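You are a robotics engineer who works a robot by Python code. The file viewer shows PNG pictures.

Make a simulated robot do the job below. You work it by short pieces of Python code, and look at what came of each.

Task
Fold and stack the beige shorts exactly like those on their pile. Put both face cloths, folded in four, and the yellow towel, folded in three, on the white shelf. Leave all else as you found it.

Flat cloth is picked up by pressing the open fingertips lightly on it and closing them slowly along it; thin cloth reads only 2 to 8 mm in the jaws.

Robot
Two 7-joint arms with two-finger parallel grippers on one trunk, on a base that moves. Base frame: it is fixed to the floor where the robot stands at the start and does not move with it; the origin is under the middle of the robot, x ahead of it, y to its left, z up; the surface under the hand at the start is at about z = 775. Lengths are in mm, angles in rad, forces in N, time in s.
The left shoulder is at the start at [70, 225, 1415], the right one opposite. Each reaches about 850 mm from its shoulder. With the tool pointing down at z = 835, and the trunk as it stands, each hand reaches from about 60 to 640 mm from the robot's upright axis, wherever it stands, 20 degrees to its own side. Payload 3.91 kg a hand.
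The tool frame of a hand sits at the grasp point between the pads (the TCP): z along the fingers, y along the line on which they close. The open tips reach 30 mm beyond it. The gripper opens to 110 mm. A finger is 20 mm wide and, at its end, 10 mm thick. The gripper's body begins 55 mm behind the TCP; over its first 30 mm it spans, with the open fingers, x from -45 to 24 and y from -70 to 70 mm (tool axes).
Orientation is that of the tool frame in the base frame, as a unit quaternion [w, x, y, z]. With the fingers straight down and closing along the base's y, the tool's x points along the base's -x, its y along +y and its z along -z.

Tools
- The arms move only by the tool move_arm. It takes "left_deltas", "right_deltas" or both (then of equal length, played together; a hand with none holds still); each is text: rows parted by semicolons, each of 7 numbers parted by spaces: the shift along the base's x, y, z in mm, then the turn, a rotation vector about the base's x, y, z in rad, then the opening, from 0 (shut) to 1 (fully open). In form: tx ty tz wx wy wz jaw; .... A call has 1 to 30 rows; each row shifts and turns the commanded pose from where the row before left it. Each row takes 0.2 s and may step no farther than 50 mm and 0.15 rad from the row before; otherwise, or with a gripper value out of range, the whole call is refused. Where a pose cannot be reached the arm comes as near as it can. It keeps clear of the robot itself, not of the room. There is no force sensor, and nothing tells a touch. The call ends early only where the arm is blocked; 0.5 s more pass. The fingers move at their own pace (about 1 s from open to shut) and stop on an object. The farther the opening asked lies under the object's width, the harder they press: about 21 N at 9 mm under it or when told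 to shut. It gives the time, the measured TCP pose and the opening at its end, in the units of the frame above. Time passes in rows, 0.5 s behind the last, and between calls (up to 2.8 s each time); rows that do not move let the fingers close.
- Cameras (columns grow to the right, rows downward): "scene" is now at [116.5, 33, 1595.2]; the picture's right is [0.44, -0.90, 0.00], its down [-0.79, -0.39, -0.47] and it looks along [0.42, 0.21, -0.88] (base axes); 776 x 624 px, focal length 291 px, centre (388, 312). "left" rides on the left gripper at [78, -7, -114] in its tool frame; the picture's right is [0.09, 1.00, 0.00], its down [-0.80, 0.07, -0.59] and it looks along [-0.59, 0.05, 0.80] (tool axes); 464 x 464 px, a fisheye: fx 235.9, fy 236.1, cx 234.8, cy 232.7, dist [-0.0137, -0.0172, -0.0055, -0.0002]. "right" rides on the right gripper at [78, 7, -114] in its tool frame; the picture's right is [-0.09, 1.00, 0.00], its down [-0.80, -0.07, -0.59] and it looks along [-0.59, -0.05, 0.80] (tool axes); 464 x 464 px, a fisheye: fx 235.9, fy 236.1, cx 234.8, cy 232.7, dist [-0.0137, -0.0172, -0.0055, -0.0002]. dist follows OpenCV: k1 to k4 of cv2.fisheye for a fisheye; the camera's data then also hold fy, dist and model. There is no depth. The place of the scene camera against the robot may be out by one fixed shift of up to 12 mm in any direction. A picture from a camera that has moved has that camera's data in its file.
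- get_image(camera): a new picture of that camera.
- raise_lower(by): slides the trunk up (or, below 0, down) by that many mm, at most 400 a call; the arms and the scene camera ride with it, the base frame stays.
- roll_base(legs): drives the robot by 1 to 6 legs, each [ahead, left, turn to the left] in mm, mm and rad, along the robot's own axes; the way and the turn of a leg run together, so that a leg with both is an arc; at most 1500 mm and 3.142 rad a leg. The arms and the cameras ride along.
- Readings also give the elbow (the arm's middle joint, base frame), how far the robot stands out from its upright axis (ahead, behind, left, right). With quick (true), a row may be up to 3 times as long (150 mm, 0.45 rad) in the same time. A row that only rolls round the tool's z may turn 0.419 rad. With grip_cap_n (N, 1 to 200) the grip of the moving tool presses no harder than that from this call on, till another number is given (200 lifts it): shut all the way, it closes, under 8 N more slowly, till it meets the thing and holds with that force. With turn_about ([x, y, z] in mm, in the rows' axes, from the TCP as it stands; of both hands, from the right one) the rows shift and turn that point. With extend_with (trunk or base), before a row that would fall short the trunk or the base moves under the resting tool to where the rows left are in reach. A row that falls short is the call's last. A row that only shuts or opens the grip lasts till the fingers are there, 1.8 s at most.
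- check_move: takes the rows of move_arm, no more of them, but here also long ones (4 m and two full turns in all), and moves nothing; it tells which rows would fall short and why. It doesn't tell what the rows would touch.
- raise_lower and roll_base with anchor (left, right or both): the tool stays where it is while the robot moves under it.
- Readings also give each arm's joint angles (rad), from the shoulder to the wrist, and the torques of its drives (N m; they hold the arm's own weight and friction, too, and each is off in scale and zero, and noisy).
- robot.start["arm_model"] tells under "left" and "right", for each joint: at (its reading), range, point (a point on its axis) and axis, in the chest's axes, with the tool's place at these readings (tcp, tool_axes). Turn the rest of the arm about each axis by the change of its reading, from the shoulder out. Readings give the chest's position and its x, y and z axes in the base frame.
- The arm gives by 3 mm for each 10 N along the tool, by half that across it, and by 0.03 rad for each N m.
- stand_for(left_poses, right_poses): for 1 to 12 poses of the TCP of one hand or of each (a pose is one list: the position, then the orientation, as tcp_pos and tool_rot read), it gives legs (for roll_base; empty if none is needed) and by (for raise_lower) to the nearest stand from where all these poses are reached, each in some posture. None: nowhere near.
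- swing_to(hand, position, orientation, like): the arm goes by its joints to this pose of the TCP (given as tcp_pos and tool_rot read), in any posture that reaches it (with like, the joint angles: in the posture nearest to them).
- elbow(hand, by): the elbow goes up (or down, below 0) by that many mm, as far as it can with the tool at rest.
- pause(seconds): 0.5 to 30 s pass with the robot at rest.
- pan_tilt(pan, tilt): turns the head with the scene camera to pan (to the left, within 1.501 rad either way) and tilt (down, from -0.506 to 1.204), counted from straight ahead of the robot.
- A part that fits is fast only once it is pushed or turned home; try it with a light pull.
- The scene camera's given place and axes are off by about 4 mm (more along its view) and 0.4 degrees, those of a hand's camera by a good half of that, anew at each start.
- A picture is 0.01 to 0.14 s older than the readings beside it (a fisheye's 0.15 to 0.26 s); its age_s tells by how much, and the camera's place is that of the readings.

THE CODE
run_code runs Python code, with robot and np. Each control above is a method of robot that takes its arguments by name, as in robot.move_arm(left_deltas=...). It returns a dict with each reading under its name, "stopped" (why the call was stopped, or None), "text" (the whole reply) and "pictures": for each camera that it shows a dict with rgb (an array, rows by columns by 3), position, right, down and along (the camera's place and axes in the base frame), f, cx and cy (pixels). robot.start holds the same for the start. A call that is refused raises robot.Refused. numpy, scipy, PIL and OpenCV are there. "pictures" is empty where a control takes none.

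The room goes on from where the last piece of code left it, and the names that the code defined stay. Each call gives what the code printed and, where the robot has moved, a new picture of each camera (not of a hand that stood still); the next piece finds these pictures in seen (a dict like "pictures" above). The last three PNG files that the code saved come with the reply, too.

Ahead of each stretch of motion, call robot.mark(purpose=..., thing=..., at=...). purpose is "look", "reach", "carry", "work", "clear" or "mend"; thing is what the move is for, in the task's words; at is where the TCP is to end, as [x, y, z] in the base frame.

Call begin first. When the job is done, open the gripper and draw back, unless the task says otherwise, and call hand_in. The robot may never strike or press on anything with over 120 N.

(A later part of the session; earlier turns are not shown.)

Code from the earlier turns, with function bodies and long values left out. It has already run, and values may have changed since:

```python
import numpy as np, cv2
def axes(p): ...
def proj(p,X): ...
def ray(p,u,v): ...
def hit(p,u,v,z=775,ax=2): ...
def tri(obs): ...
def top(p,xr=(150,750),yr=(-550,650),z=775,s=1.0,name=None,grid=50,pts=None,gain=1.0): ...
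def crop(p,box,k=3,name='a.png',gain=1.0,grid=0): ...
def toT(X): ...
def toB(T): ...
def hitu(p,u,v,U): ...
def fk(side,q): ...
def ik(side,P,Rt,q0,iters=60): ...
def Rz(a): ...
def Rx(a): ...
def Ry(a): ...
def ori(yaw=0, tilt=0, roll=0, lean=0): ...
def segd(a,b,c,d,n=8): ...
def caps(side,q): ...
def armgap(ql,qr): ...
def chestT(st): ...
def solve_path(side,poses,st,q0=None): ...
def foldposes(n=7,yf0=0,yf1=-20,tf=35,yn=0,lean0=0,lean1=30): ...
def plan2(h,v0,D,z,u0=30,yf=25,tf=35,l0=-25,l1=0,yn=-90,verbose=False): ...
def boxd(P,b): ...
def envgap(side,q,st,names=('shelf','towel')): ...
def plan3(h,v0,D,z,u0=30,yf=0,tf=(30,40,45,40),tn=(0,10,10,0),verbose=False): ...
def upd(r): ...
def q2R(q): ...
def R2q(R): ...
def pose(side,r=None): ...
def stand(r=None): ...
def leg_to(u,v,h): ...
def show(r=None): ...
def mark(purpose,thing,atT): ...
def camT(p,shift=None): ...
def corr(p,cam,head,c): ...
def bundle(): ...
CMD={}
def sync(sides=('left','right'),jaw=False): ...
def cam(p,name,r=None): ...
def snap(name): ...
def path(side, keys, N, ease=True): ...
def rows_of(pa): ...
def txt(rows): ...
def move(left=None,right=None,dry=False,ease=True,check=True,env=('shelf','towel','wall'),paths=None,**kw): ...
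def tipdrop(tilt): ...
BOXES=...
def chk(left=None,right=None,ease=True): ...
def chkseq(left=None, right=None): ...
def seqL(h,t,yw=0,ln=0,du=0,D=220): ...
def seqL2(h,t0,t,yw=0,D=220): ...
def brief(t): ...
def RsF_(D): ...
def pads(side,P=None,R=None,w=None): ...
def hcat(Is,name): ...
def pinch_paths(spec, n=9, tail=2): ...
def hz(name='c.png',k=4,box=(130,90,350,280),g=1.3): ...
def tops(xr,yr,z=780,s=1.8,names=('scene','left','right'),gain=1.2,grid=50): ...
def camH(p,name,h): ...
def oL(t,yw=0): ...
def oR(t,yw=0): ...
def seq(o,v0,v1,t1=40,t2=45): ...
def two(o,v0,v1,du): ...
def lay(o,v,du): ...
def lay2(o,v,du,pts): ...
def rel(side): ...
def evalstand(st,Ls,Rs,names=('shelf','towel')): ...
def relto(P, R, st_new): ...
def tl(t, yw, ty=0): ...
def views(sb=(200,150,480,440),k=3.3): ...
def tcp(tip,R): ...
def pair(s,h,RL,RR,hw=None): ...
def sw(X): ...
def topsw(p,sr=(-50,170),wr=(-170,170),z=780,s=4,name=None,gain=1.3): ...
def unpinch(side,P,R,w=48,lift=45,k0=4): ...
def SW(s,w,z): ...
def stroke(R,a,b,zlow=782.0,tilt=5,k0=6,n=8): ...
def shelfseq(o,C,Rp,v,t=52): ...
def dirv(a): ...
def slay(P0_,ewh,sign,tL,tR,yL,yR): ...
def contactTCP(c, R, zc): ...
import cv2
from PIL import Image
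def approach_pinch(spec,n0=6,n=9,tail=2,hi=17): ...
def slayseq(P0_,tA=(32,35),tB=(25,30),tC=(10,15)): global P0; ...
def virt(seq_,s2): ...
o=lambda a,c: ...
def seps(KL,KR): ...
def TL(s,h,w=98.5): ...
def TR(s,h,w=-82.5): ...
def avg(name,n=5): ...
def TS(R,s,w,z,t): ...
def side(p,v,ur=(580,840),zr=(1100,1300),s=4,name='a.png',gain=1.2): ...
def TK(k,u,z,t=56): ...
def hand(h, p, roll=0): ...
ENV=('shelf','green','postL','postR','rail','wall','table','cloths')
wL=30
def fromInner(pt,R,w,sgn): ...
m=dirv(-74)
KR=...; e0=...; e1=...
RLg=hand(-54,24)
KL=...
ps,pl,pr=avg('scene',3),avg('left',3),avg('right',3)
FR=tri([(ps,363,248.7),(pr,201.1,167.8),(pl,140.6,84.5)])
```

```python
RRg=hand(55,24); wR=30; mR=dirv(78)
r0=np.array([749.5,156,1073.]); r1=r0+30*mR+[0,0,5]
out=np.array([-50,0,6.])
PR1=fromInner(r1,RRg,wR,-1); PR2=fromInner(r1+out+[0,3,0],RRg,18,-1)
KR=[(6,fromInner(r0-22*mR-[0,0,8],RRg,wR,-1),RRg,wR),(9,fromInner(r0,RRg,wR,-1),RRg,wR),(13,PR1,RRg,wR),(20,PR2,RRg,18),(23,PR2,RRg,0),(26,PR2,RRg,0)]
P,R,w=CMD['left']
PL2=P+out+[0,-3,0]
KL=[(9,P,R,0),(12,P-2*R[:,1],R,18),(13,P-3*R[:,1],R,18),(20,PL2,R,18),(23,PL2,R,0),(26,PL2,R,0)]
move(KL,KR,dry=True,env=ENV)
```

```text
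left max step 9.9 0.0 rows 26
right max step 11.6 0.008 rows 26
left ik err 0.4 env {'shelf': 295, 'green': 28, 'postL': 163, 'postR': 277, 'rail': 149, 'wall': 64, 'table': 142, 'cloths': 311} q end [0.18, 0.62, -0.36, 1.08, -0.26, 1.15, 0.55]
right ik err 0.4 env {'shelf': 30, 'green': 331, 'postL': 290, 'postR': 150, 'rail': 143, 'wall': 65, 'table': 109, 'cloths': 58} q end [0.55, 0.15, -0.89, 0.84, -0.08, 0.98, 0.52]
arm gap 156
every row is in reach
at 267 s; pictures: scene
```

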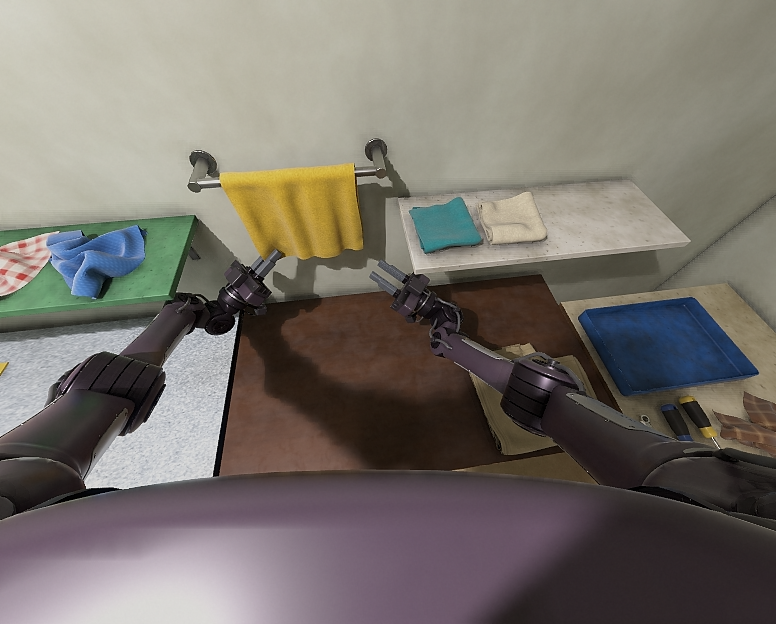

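```python
out=np.array([-38,0,4.])
PR2=fromInner(r1+out+[0,4,0],RRg,18,-1); PL2=P+out+[0,-4,0]
KR=[(6,fromInner(r0-22*mR-[0,0,8],RRg,wR,-1),RRg,wR),(9,fromInner(r0,RRg,wR,-1),RRg,wR),(13,PR1,RRg,wR),(19,PR2,RRg,18),(20,PR2,RRg,18),(23,PR2,RRg,0),(25,PR2,RRg,0)]
KL=[(9,P,R,0),(12,P-2*R[:,1],R,18),(13,P-3*R[:,1],R,18),(19,PL2,R,18),(20,PL2,R,18),(23,PL2,R,0),(25,PL2,R,0)]
mark('reach','yellow towel',PR2)
r=move(KL,KR,env=ENV)
hz('c.png',box=(110,70,360,280),k=3.6,g=1.1)
crop(snap('scene'),(200,150,460,340),4,'a.png',gain=1.1)
```

```text
left at [ 691.1  383.5 1064.6] err [-0.8 -2.  -0.2] rot err 0.005 w 5.6 elbow [ 318.2  519.1 1162. ] tq [12.91, 6.55, 2.88, 6.01, -0.4, 0.85, -0.02]
  right at [ 694.4  170.2 1069.4] err [-0.2 -1.9 -0.4] rot err 0.004 w 4.9 elbow [ 301.4  -88.  1166. ] tq [13.62, -2.64, 6.19, 6.89, 1.11, 0.69, 0.1]
at 276 s; pictures: scene, right, left, c.png, a.png
```

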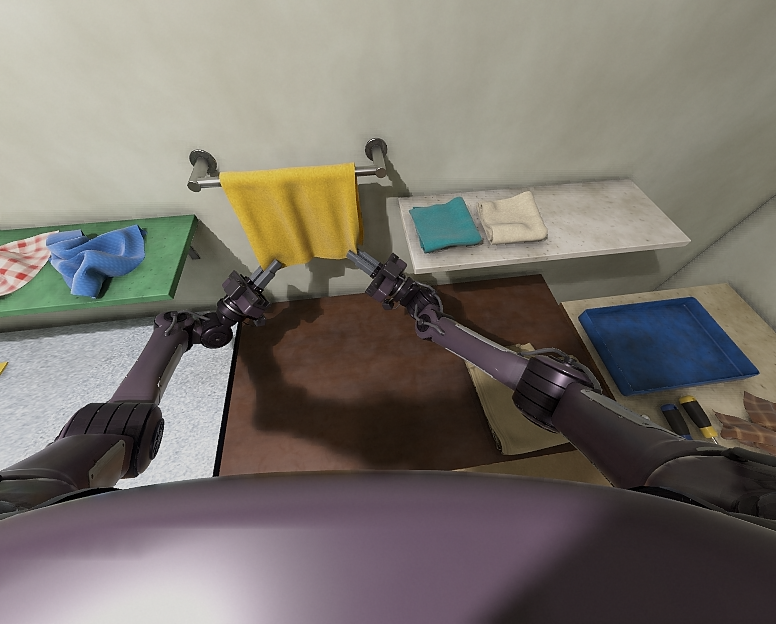

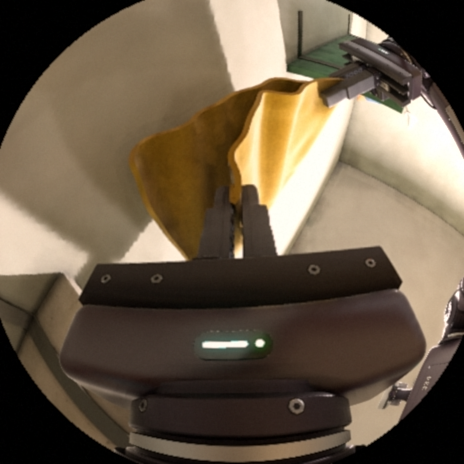

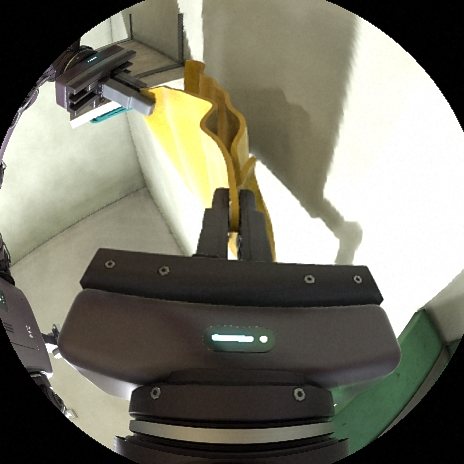

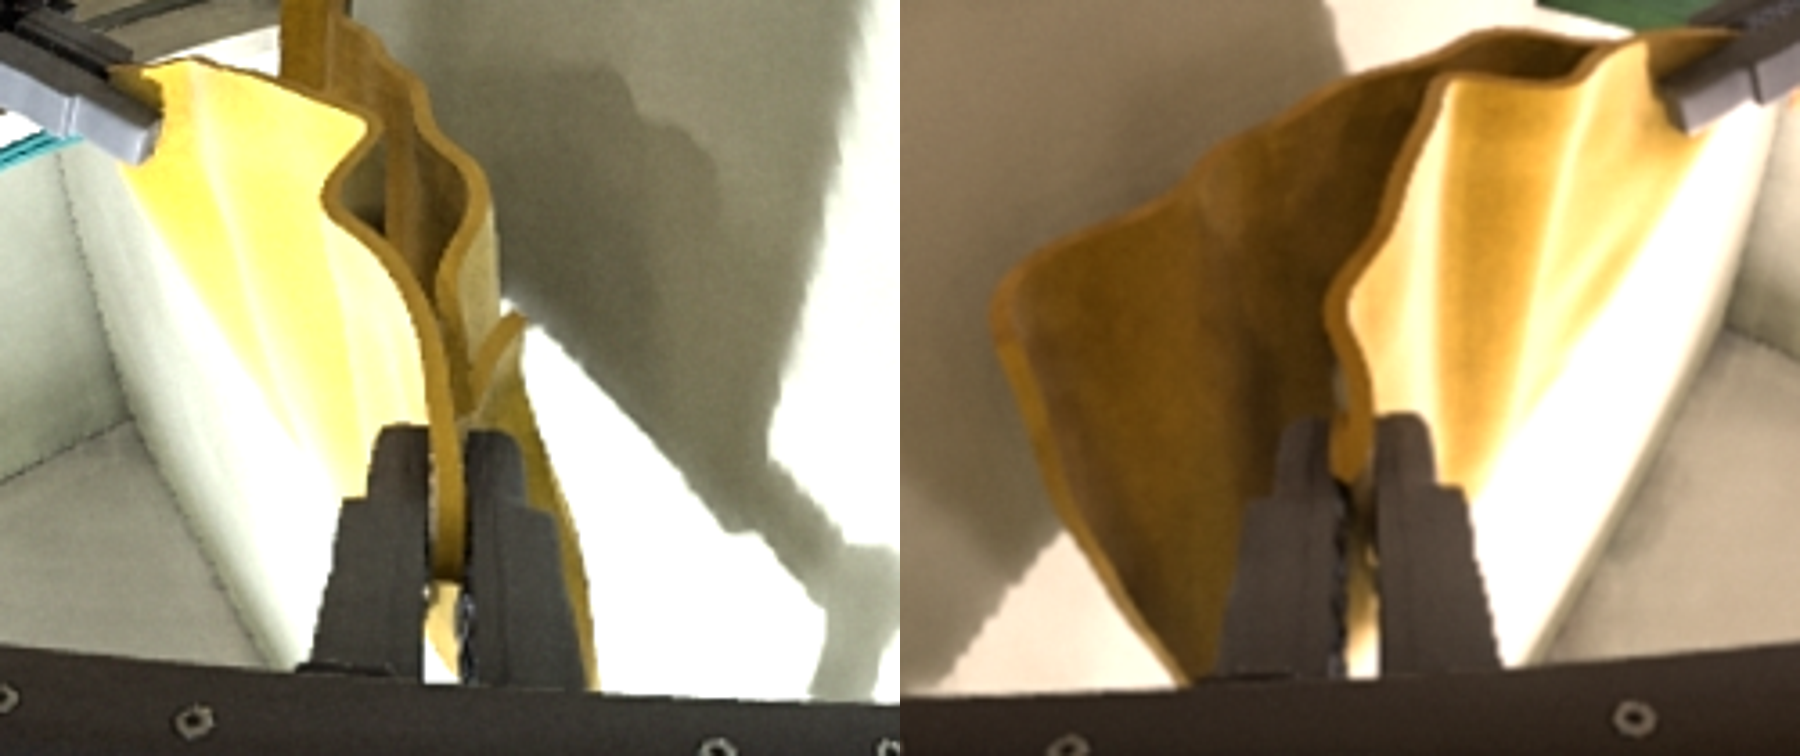

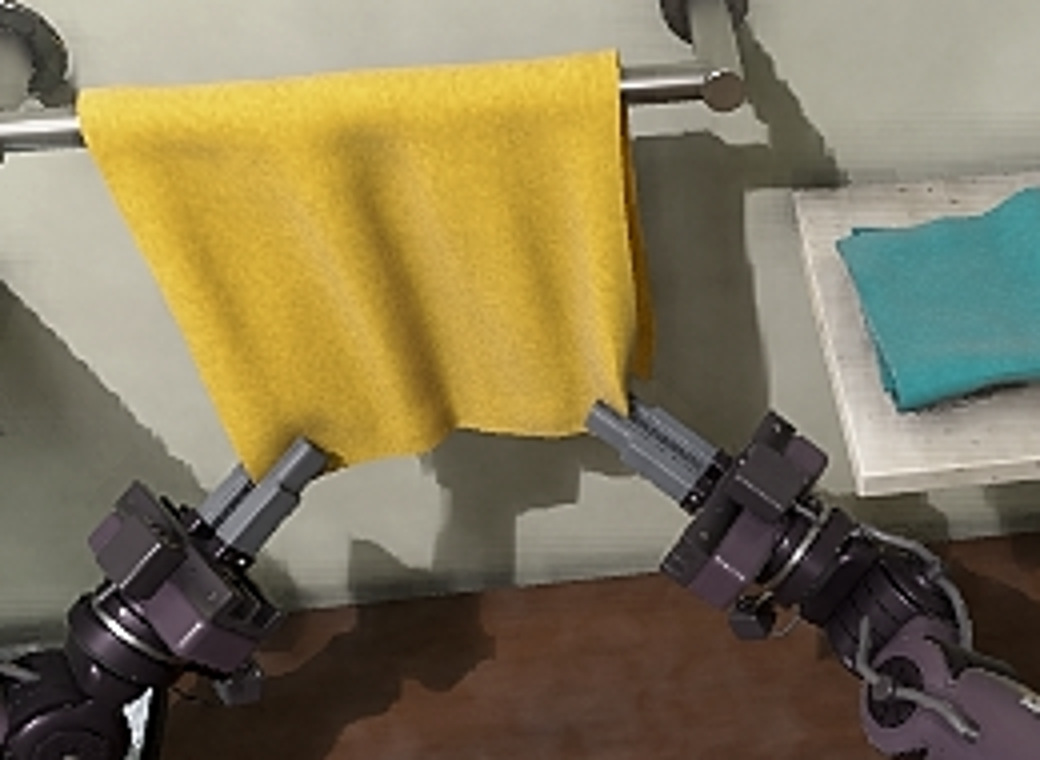

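```python
pl,pr=avg('left',4),avg('right',4)
P,R=pose('left'); tip=P+30*R[:,2]; print('tip',tip,'inner face',tip+3*R[:,1],'cam',pl['position'])
for nm,(c,r_) in {'back corner':(255,158),'apex':(240,186),'front corner':(234.5,231),'side edge':(272,230)}.items():
    print(nm,[hit(pl,c,r_,z).round() for z in (1045,1055,1065,1080)])
crop(pl,(205,130,295,260),8,'a.png',gain=1.1)
crop(pr,(280,60,370,130),11,'b.png',gain=1.4)
```

```text
tip [ 707.2  361.3 1076.9] inner face [ 709.6  363.  1076.9] cam [644.3 438.9 944.6]
back corner [array([ 723.,  358., 1045.]), array([ 731.,  350., 1055.]), array([ 739.,  342., 1065.]), array([ 751.,  330., 1080.])]
apex [array([ 701.,  373., 1045.]), array([ 707.,  366., 1055.]), array([ 713.,  360., 1065.]), array([ 721.,  350., 1080.])]
front corner [array([ 683.,  395., 1045.]), array([ 686.,  391., 1055.]), array([ 690.,  387., 1065.]), array([ 696.,  380., 1080.])]
side edge [array([ 699.,  405., 1045.]), array([ 705.,  401., 1055.]), array([ 710.,  398., 1065.]), array([ 718.,  393., 1080.])]
at 277 s; pictures: a.png, b.png
```

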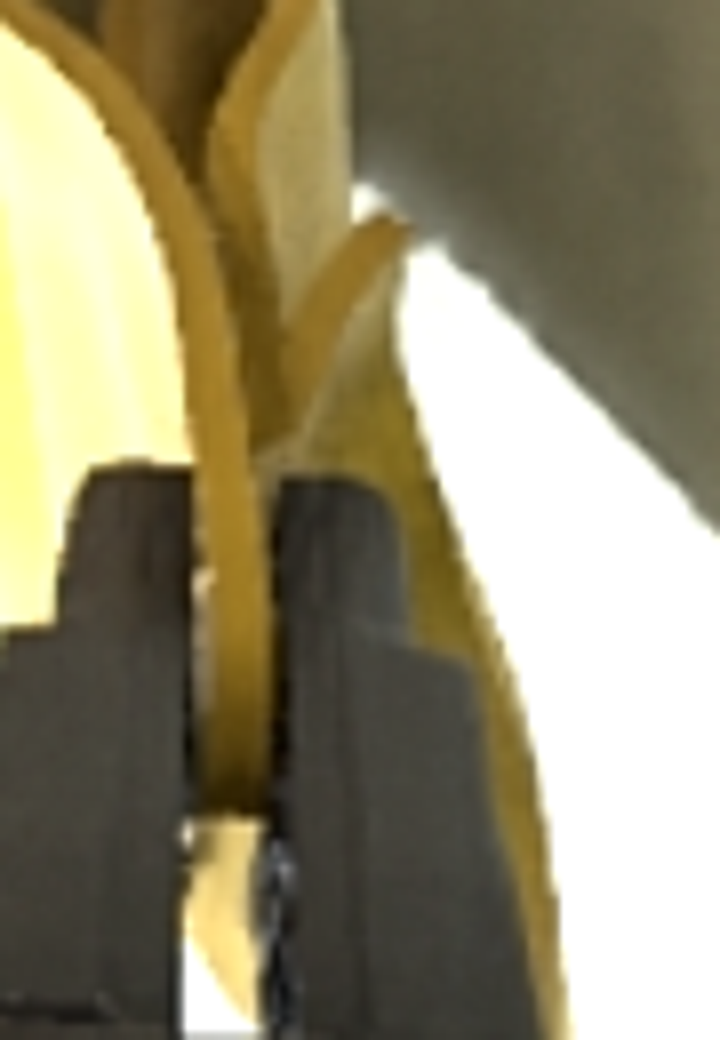

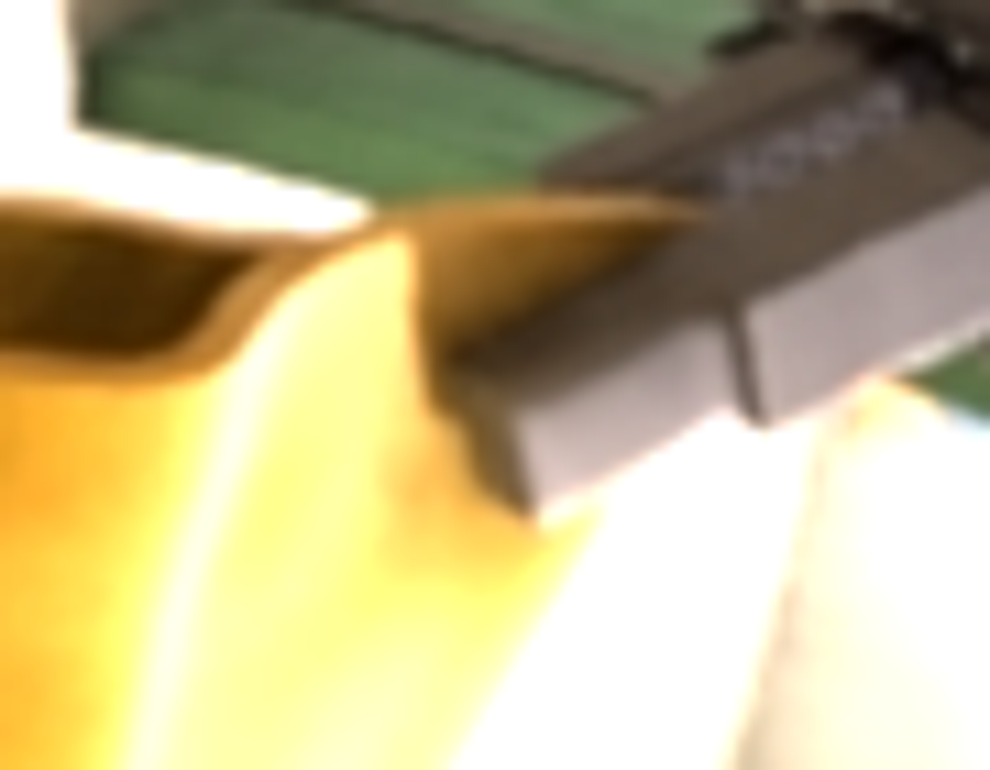

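```python
P,R,w=CMD['left']
P1=P-20*R[:,2]+6*R[:,1]
mark('mend','yellow towel',P1)
r=move([(3,P,R,34),(4,P+2*R[:,1],R,34),(9,P1,R,34)],None,env=ENV)
pl=avg('left',3); crop(pl,(160,80,330,270),5,'a.png',gain=1.1)
crop(avg('right',2),(240,55,370,135),8,'b.png',gain=1.4)
```

```text
left at [ 685.9  402.3 1056.8] err [-0.2 -1.4  0.1] rot err 0.006 w 33.6 elbow [ 315.3  533.7 1168. ] tq [12.41, 6.87, 3.79, 6.01, -0.35, 0.83, -0.02]
at 282 s; pictures: scene, left, a.png, b.png
```

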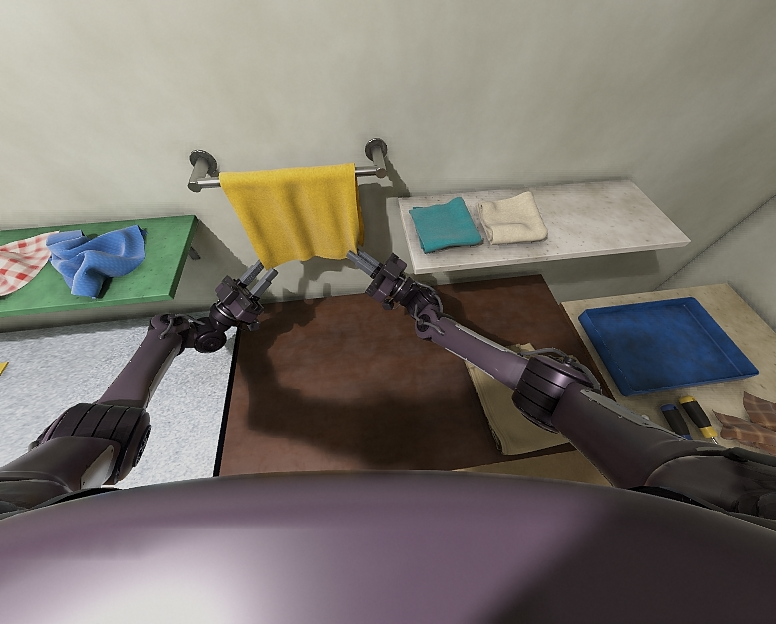

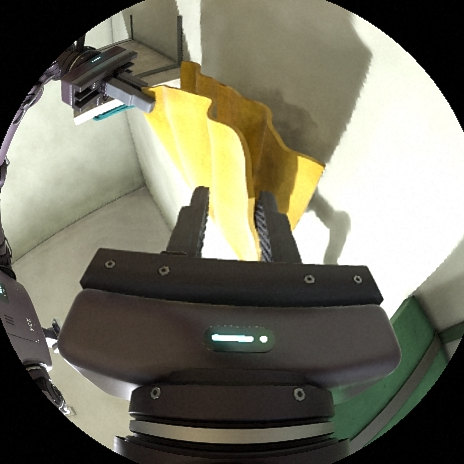

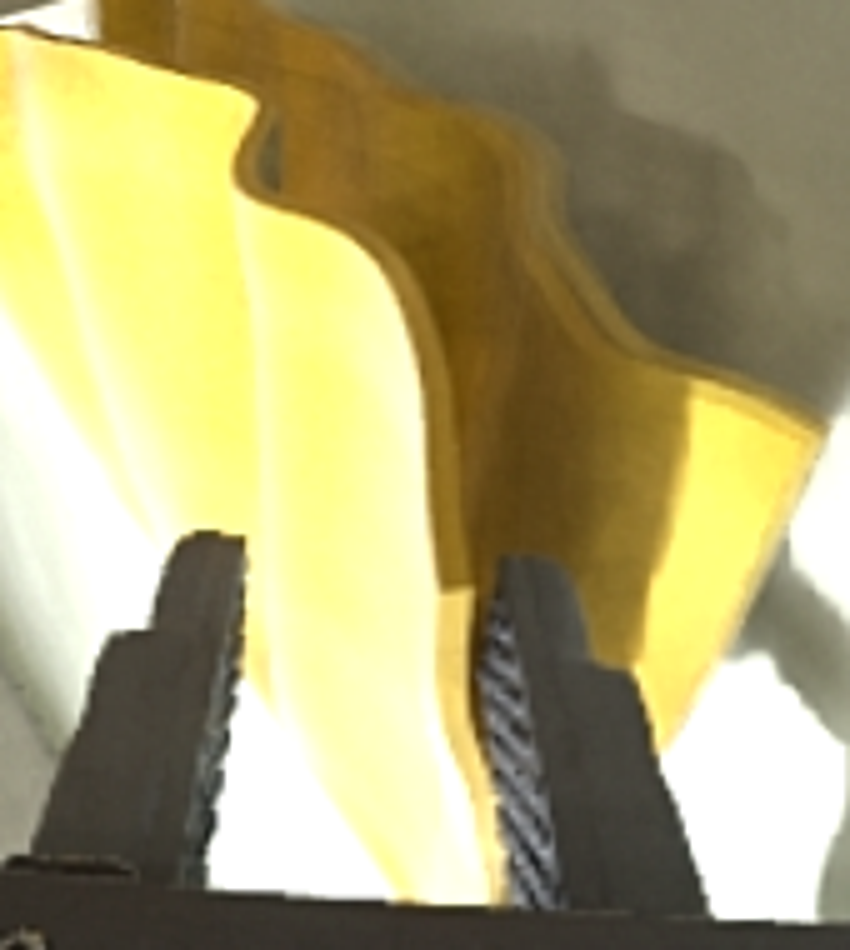

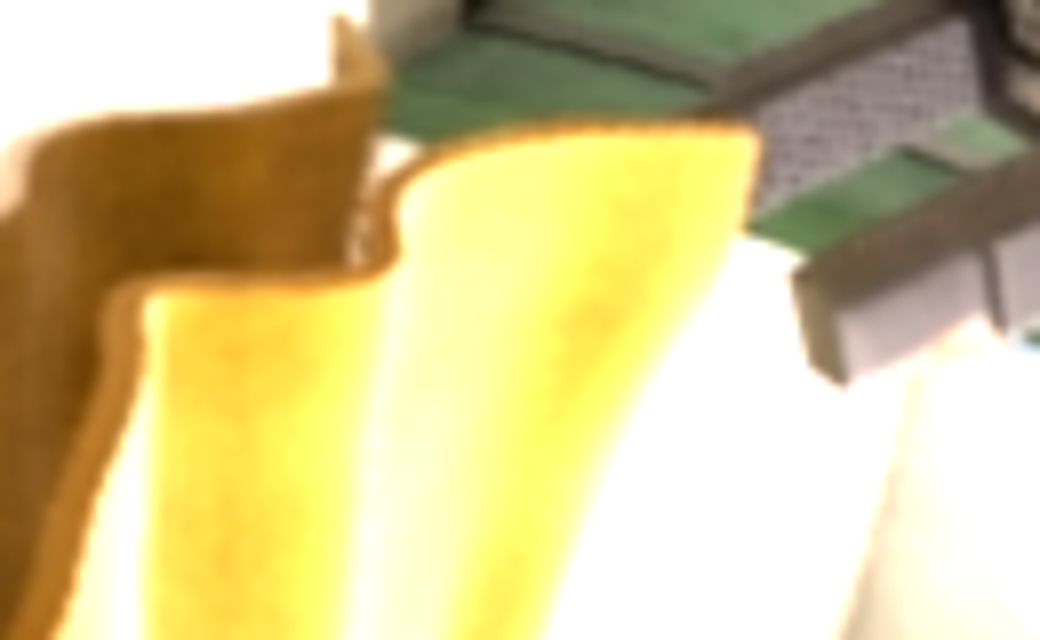

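```python
P,R,w=CMD['left']
P2=P+17*R[:,2]+4*R[:,1]; P3=P2+4*R[:,1]
mark('reach','yellow towel',P3)
r=move([(5,P2,R,28),(8,P3,R,0),(10,P3,R,0)],None,env=ENV)
hz('c.png',box=(110,70,360,280),k=3.6,g=1.1)
# a small 2-D chain model, to choose how to draw the towel off the rail (no motion)
def chain(wps,mu_r=0.4,drag=0.7,T=6.0,L=0.44,n=24,kb=2.2e-5*9.81):
    ds=L/n; c=np.array([0.746,1.246]); rr=0.016; pts=[]
    h0=np.array(wps[0][1:])/1000
    for i in range(n+1):
        s=i*ds; a=np.array([c[0]-rr,c[1]]); l1=np.linalg.norm(a-h0)
        if s<l1: pts.append(h0+(a-h0)*s/l1)
        elif s<l1+np.pi*rr: t=(s-l1)/rr; pts.append(c+rr*np.array([-np.cos(t),np.sin(t)]))
        else: pts.append(c+[rr,-(s-l1-np.pi*rr)])
    x=np.array(pts); v=np.zeros_like(x); dt=4e-4; out=[]; W=np.array(wps,float)
    for k in range(int(T/dt)):
        t=k*dt; tg=np.gradient(x,axis=0); tg/=np.linalg.norm(tg,axis=1)[:,None]; nn=np.c_[-tg[:,1],tg[:,0]]
        vn=(v*nn).sum(1); a=np.array([0,-9.81])-nn*(drag*vn*np.abs(vn)/0.45+0.5*vn)[:,None]-0.3*v
        d2=x[2:]-2*x[1:-1]+x[:-2]; f=np.zeros_like(x); f[2:]-=d2; f[1:-1]+=2*d2; f[:-2]-=d2; a+=f*kb/ds**4*0.4
        p=x+dt*v+dt*dt*a; p[0]=[np.interp(t,W[:,0],W[:,1])/1000,np.interp(t,W[:,0],W[:,2])/1000]
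        for it in range(2):
            for o in(0,1):
                i=np.arange(o,n,2); d=p[i+1]-p[i]; l=np.linalg.norm(d,axis=1)[:,None]; e=d*(1-ds/l); w0=np.where(i==0,0,0.5)[:,None]
                p[i]+=w0*e; p[i+1]-=(1-w0)*e
        d=p-c; l=np.linalg.norm(d,axis=1)
        for j in np.where(l<rr)[0]:
            n_=d[j]/l[j]; pen=rr-l[j]; p[j]+=n_*pen; t_=np.array([-n_[1],n_[0]]); sl=(p[j]-x[j])@t_; p[j]-=t_*np.clip(sl,-mu_r*pen,mu_r*pen)
        pen=np.maximum(0.778-p[:,1],0); p[:,1]+=pen; p[:,0]-=np.clip(p[:,0]-x[:,0],-0.5*pen,0.5*pen); p[:,0]=np.minimum(p[:,0],0.82)
        v=(p-x)/dt; x=p
        if k%int(0.1/dt)==0: out.append(x.copy())
    return out
im=np.full((620,1800,3),255,np.uint8)
for j,wps in enumerate([[(0,705,1077),(1.2,560,1060),(2.6,440,960),(4,340,800),(6,340,800)],[(0,705,1077),(1.2,560,1120),(2.8,380,1050),(4.2,330,800),(6,330,800)],[(0,705,1077),(1.2,580,1020),(2.4,480,900),(3.6,340,800),(6,340,800)]]):
    o=chain(wps,T=4.6)
    for i,x in enumerate(o):
        q=np.c_[(x[:,0]*1000-250)+600*j,1340-x[:,1]*1000].astype(np.int32); cv2.polylines(im,[q],False,(255,0,0) if i==len(o)-1 else (int(200-4*i),int(200-4*i),255),2 if i==len(o)-1 else 1)
Image.fromarray(im).save('a.png')
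```

```text
left at [ 700.9  393.6 1063.4] err [-0.8 -2.3 -0.2] rot err 0.004 w 3.1 elbow [ 324.5  527.3 1170. ] tq [13.29, 6.68, 3.51, 5.83, -0.26, 0.89, -0.01]
at 285 s; pictures: scene, left, c.png, a.png
```

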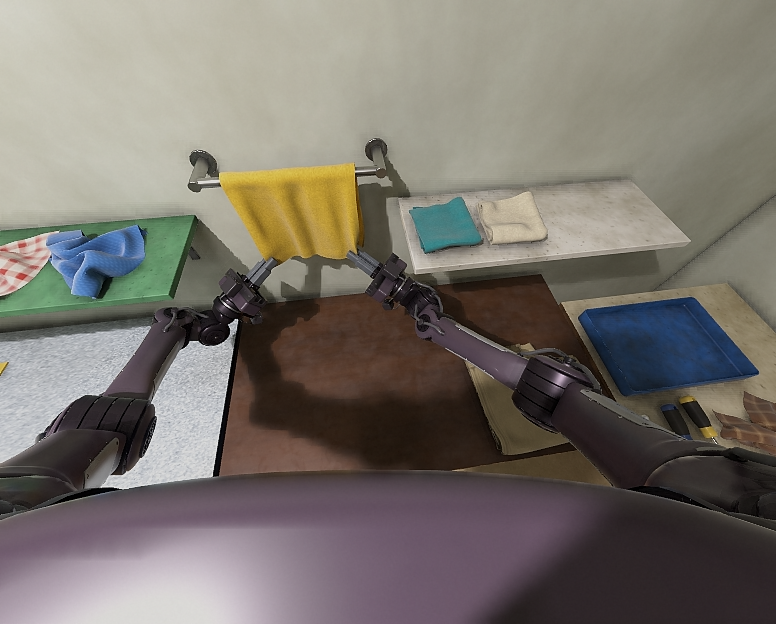

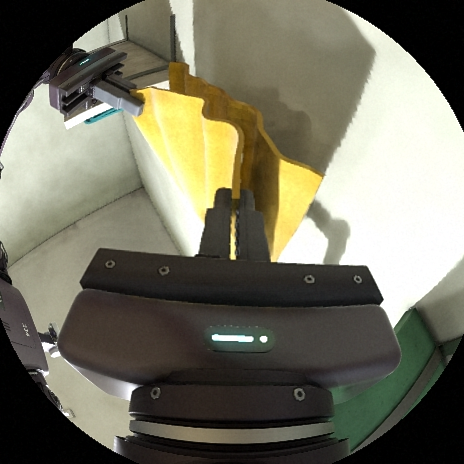

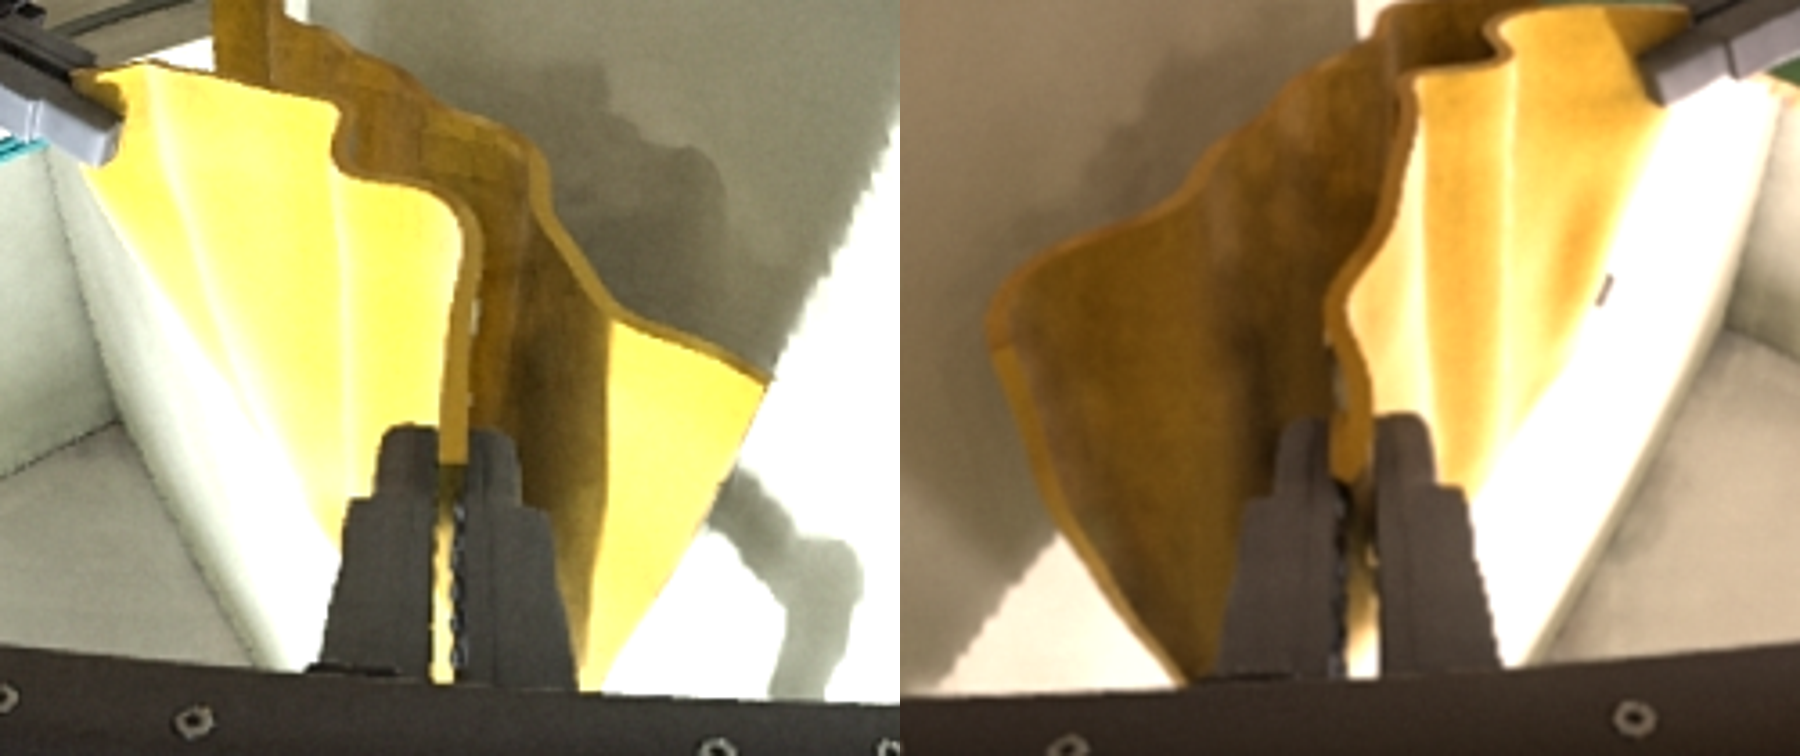

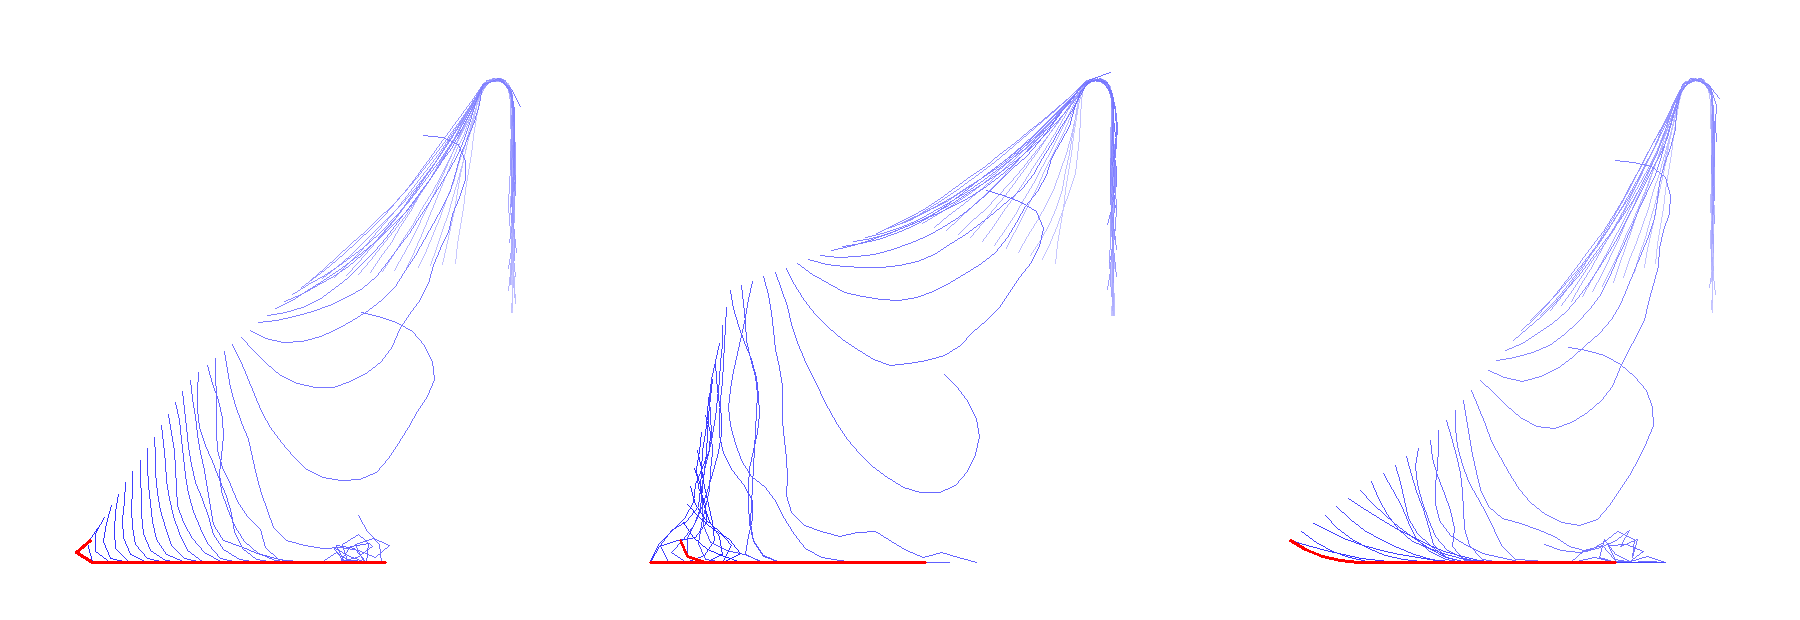

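```python
from scipy.spatial.transform import Rotation as Rot, Slerp
def slerp(A,B,f): return Slerp([0,1],Rot.from_matrix([A,B]))([f]).as_matrix()[0]
RL0,RR0=CMD['left'][1],CMD['right'][1]
RLf=Rx(-np.radians(32))@ori(0,14); RRf=Rx(np.radians(32))@ori(0,14)
print(RLf.round(2),RRf.round(2))
def K2(k,u,z,f,hw,vc):
    a=slerp(RL0,RLf,f); c=slerp(RR0,RRf,f)
    return (k,tcp([u,vc+hw,z],a),a,0),(k,tcp([u,vc-hw,z],c),c,0)
ks=[K2(8,590,1020,0.22,98,280),K2(16,485,915,0.62,104,277),K2(25,370,830,1.0,108,272)]
KL=[k[0] for k in ks]; KR=[k[1] for k in ks]
move(KL,KR,dry=True,env=ENV); print(seps(KL,KR))
fin=K2(0,345,796,1.0,110,272); print(brief(chkseq([k[0][1:3] for k in ks]+[fin[0][1:3]],[k[1][1:3] for k in ks]+[fin[1][1:3]])))
```

```text
[[-1.   0.   0.2]
 [-0.1  0.8 -0.5]
 [-0.2 -0.5 -0.8]] [[-1.   0.   0.2]
 [ 0.1  0.8  0.5]
 [-0.2  0.5 -0.8]]
left max step 23.2 0.098 rows 25
right max step 22.5 0.098 rows 25
left ik err 0.3 env {'shelf': 305, 'green': 45, 'postL': 159, 'postR': 285, 'rail': 150, 'wall': 92, 'table': 47, 'cloths': 321} q end [-0.73, 0.82, -0.1, 1.86, -0.58, -0.17, 1.37]
right ik err 0.4 env {'shelf': 34, 'green': 331, 'postL': 290, 'postR': 151, 'rail': 145, 'wall': 98, 'table': 47, 'cloths': 60} q end [-0.06, 0.59, -0.89, 1.77, -0.49, -0.57, 1.43]
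arm gap 164
every row is in reach
[179, 180, 181, 184, 186, 189, 192, 194, 196, 197, 199, 200, 202, 203, 205, 206, 208, 209, 211, 212, 213, 214, 215, 216, 216, 216]
ok
at 285 s; pictures: scene
```

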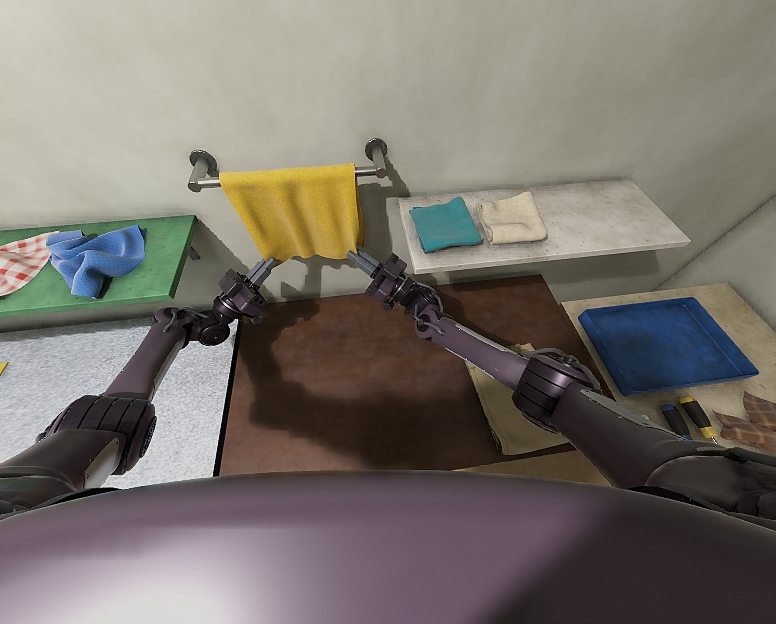

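```python
mark('carry','yellow towel',KL[-1][1])
r=move(KL,KR,env=ENV)
hz('c.png',box=(0,0,464,330),k=2.0,g=1.0)
ps=snap('scene'); crop(ps,(200,270,480,480),4,'a.png',gain=1.2)
```

```text
left at [360.1 391.  855.9] err [-2.7 -4.4  1.2] rot err 0.008 w 3.5 elbow [  22.1  477.9 1153. ] tq [-1.11, 5.15, 4.43, 6.13, 0.41, -0.19, -0.01]
  right at [361.  148.1 855.5] err [-1.7 -0.5  0.8] rot err 0.007 w 5.2 elbow [ 174.4 -236.  1177. ] tq [6.08, 3.89, 6.66, 6.35, 0.41, -0.72, 0.15]
at 290 s; pictures: scene, right, left, c.png, a.png
```

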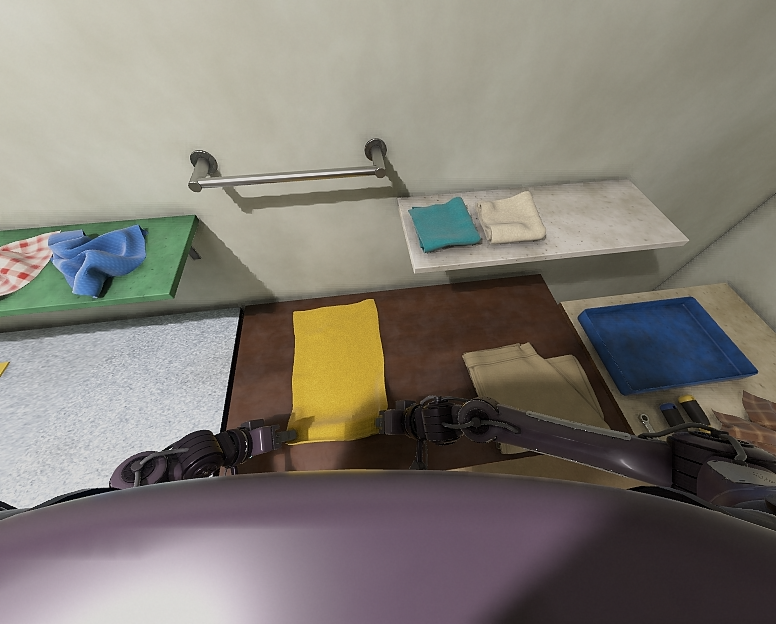

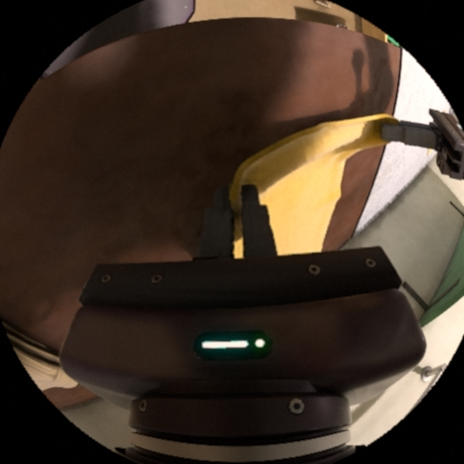

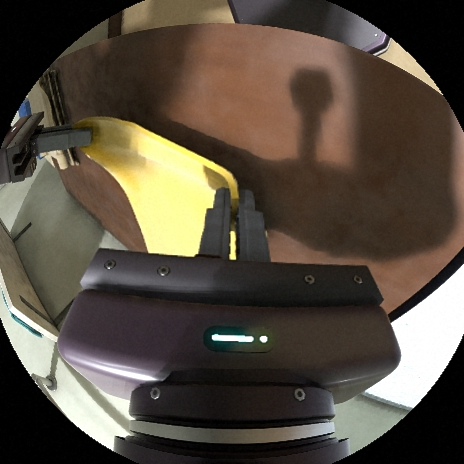

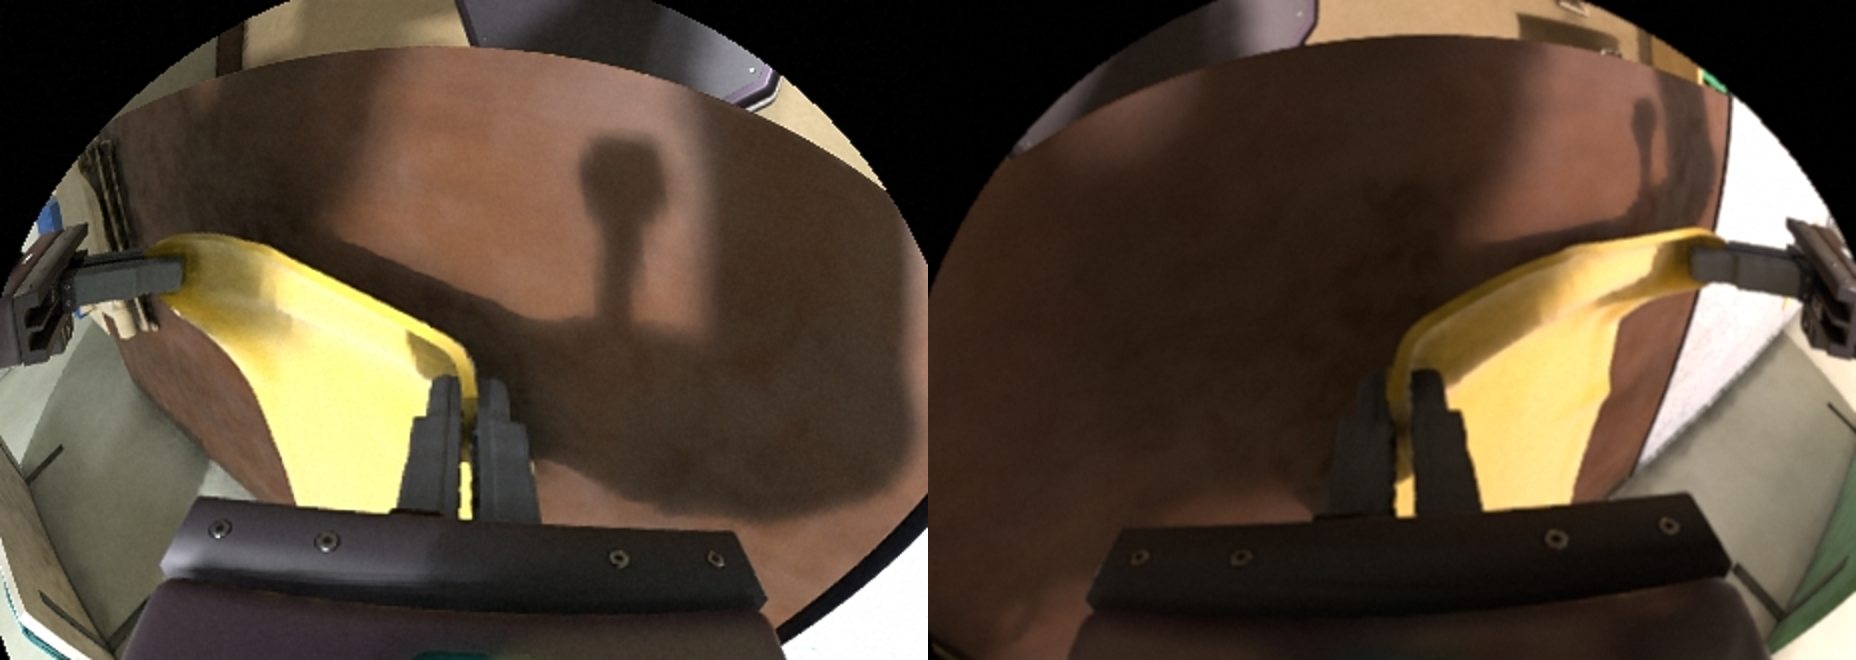

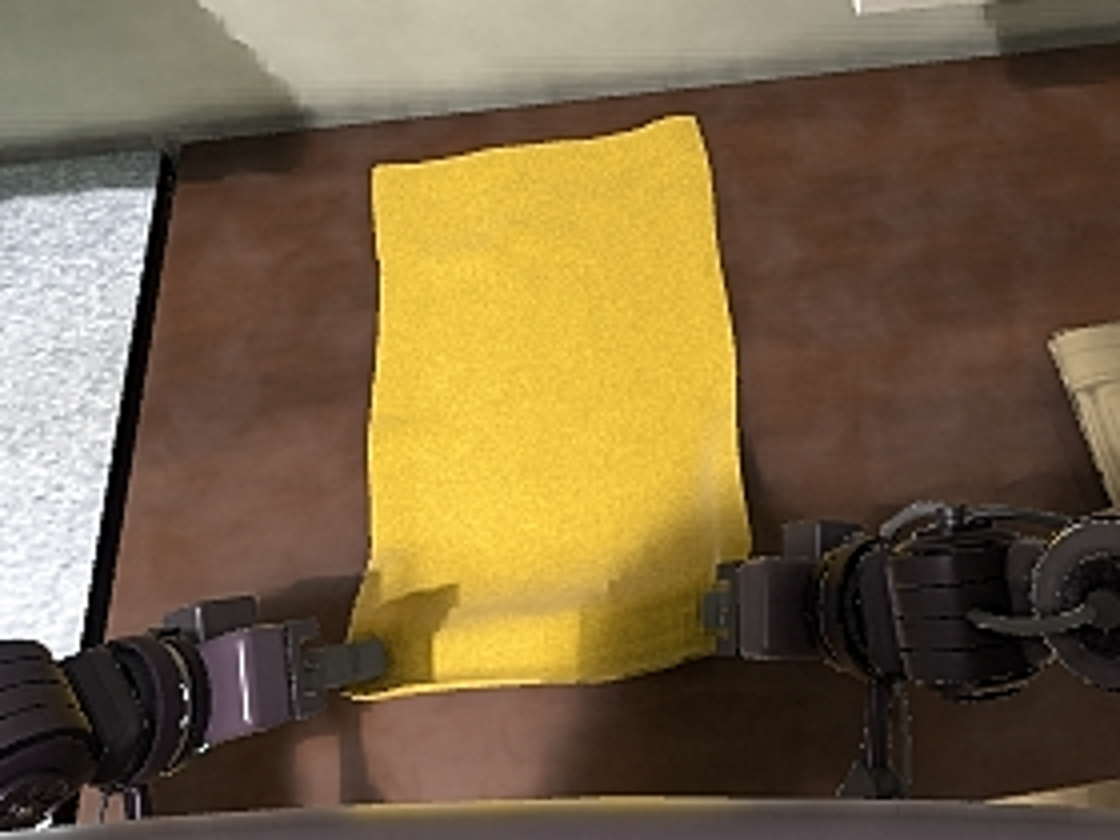

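```python
ps=avg('scene',3); top(ps,xr=(300,820),yr=(80,460),z=779,s=2,name='a.png',grid=50,gain=1.2)
print(hit(ps,293.5,311.5,779),hit(ps,373.8,299,779))
```

```text
[759.8 403.6 779. ] [775.8 137.5 779. ]
at 290 s; pictures: a.png
```

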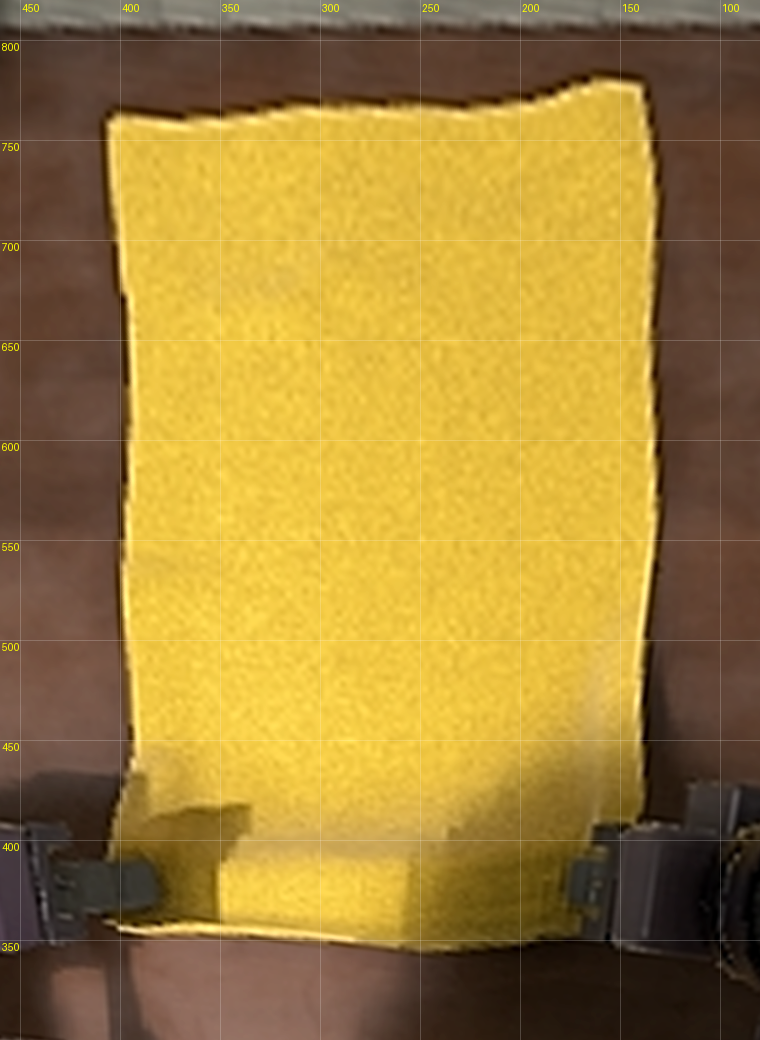

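```python
a,c=K2(6,338,796,1.0,113,270)
PL,PR=a[1],c[1]
RPL=ori(-90,6); RPR=ori(90,6)
hovL=tcp([452,267+88,835],RPL); hovR=tcp([452,267-88,835],RPR)
KL=[a,(7,PL,RLf,8),(9,PL,RLf,24),(10,PL,RLf,24),(14,PL+[-2,30,36],RLf,34),(30,hovL,RPL,58)]
KR=[c,(7,PR,RRf,8),(9,PR,RRf,24),(10,PR,RRf,24),(14,PR+[-2,-30,36],RRf,34),(30,hovR,RPR,58)]
move(KL,KR,dry=True,env=ENV)
```

```text
left max step 16.1 0.157 rows 30
right max step 16.1 0.157 rows 30
left ik err 0.3 env {'shelf': 301, 'green': 149, 'postL': 290, 'postR': 367, 'rail': 288, 'wall': 290, 'table': 13, 'cloths': 330} q end [0.52, 0.93, -1.2, 1.71, -1.01, -0.53, 0.6]
right ik err 0.4 env {'shelf': 128, 'green': 354, 'postL': 395, 'postR': 284, 'rail': 288, 'wall': 290, 'table': 13, 'cloths': 166} q end [0.76, 0.19, -1.41, 1.28, -1.17, -0.66, 0.71]
arm gap 107
every row is in reach
at 290 s; pictures: scene
```

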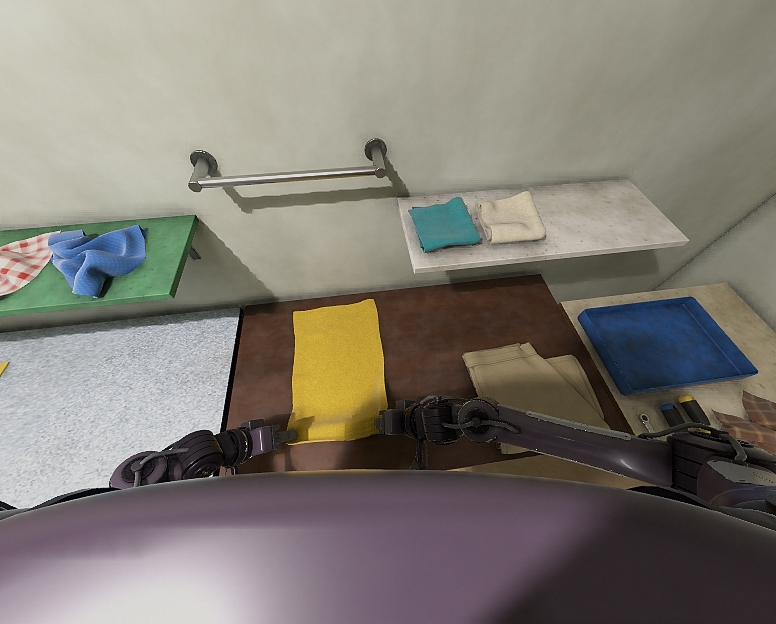

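```python
mark('clear','yellow towel',PL+[-2,30,36])
r=move(KL[:-1],KR[:-1],env=ENV)
hz('c.png',box=(0,0,464,330),k=2.0,g=1.0)
ps=avg('scene',3); top(ps,xr=(270,820),yr=(80,460),z=779,s=2,name='a.png',grid=50,gain=1.2)
```

```text
left at [328.3 426.5 856.6] err [-0.4 -1.9 -0.1] rot err 0.005 w 33.6 elbow [   0.8  491.2 1170. ] tq [-2.8, 3.71, 3.23, 6.47, -0.37, 0.55, -0.01]
  right at [328.  110.7 855.8] err [-0.8 -0.9 -0.9] rot err 0.006 w 33.9 elbow [ 151.9 -265.  1199. ] tq [4.14, 3.5, 5.74, 8.62, 0.45, 0.64, 0.11]
at 297 s; pictures: scene, right, left, c.png, a.png
```

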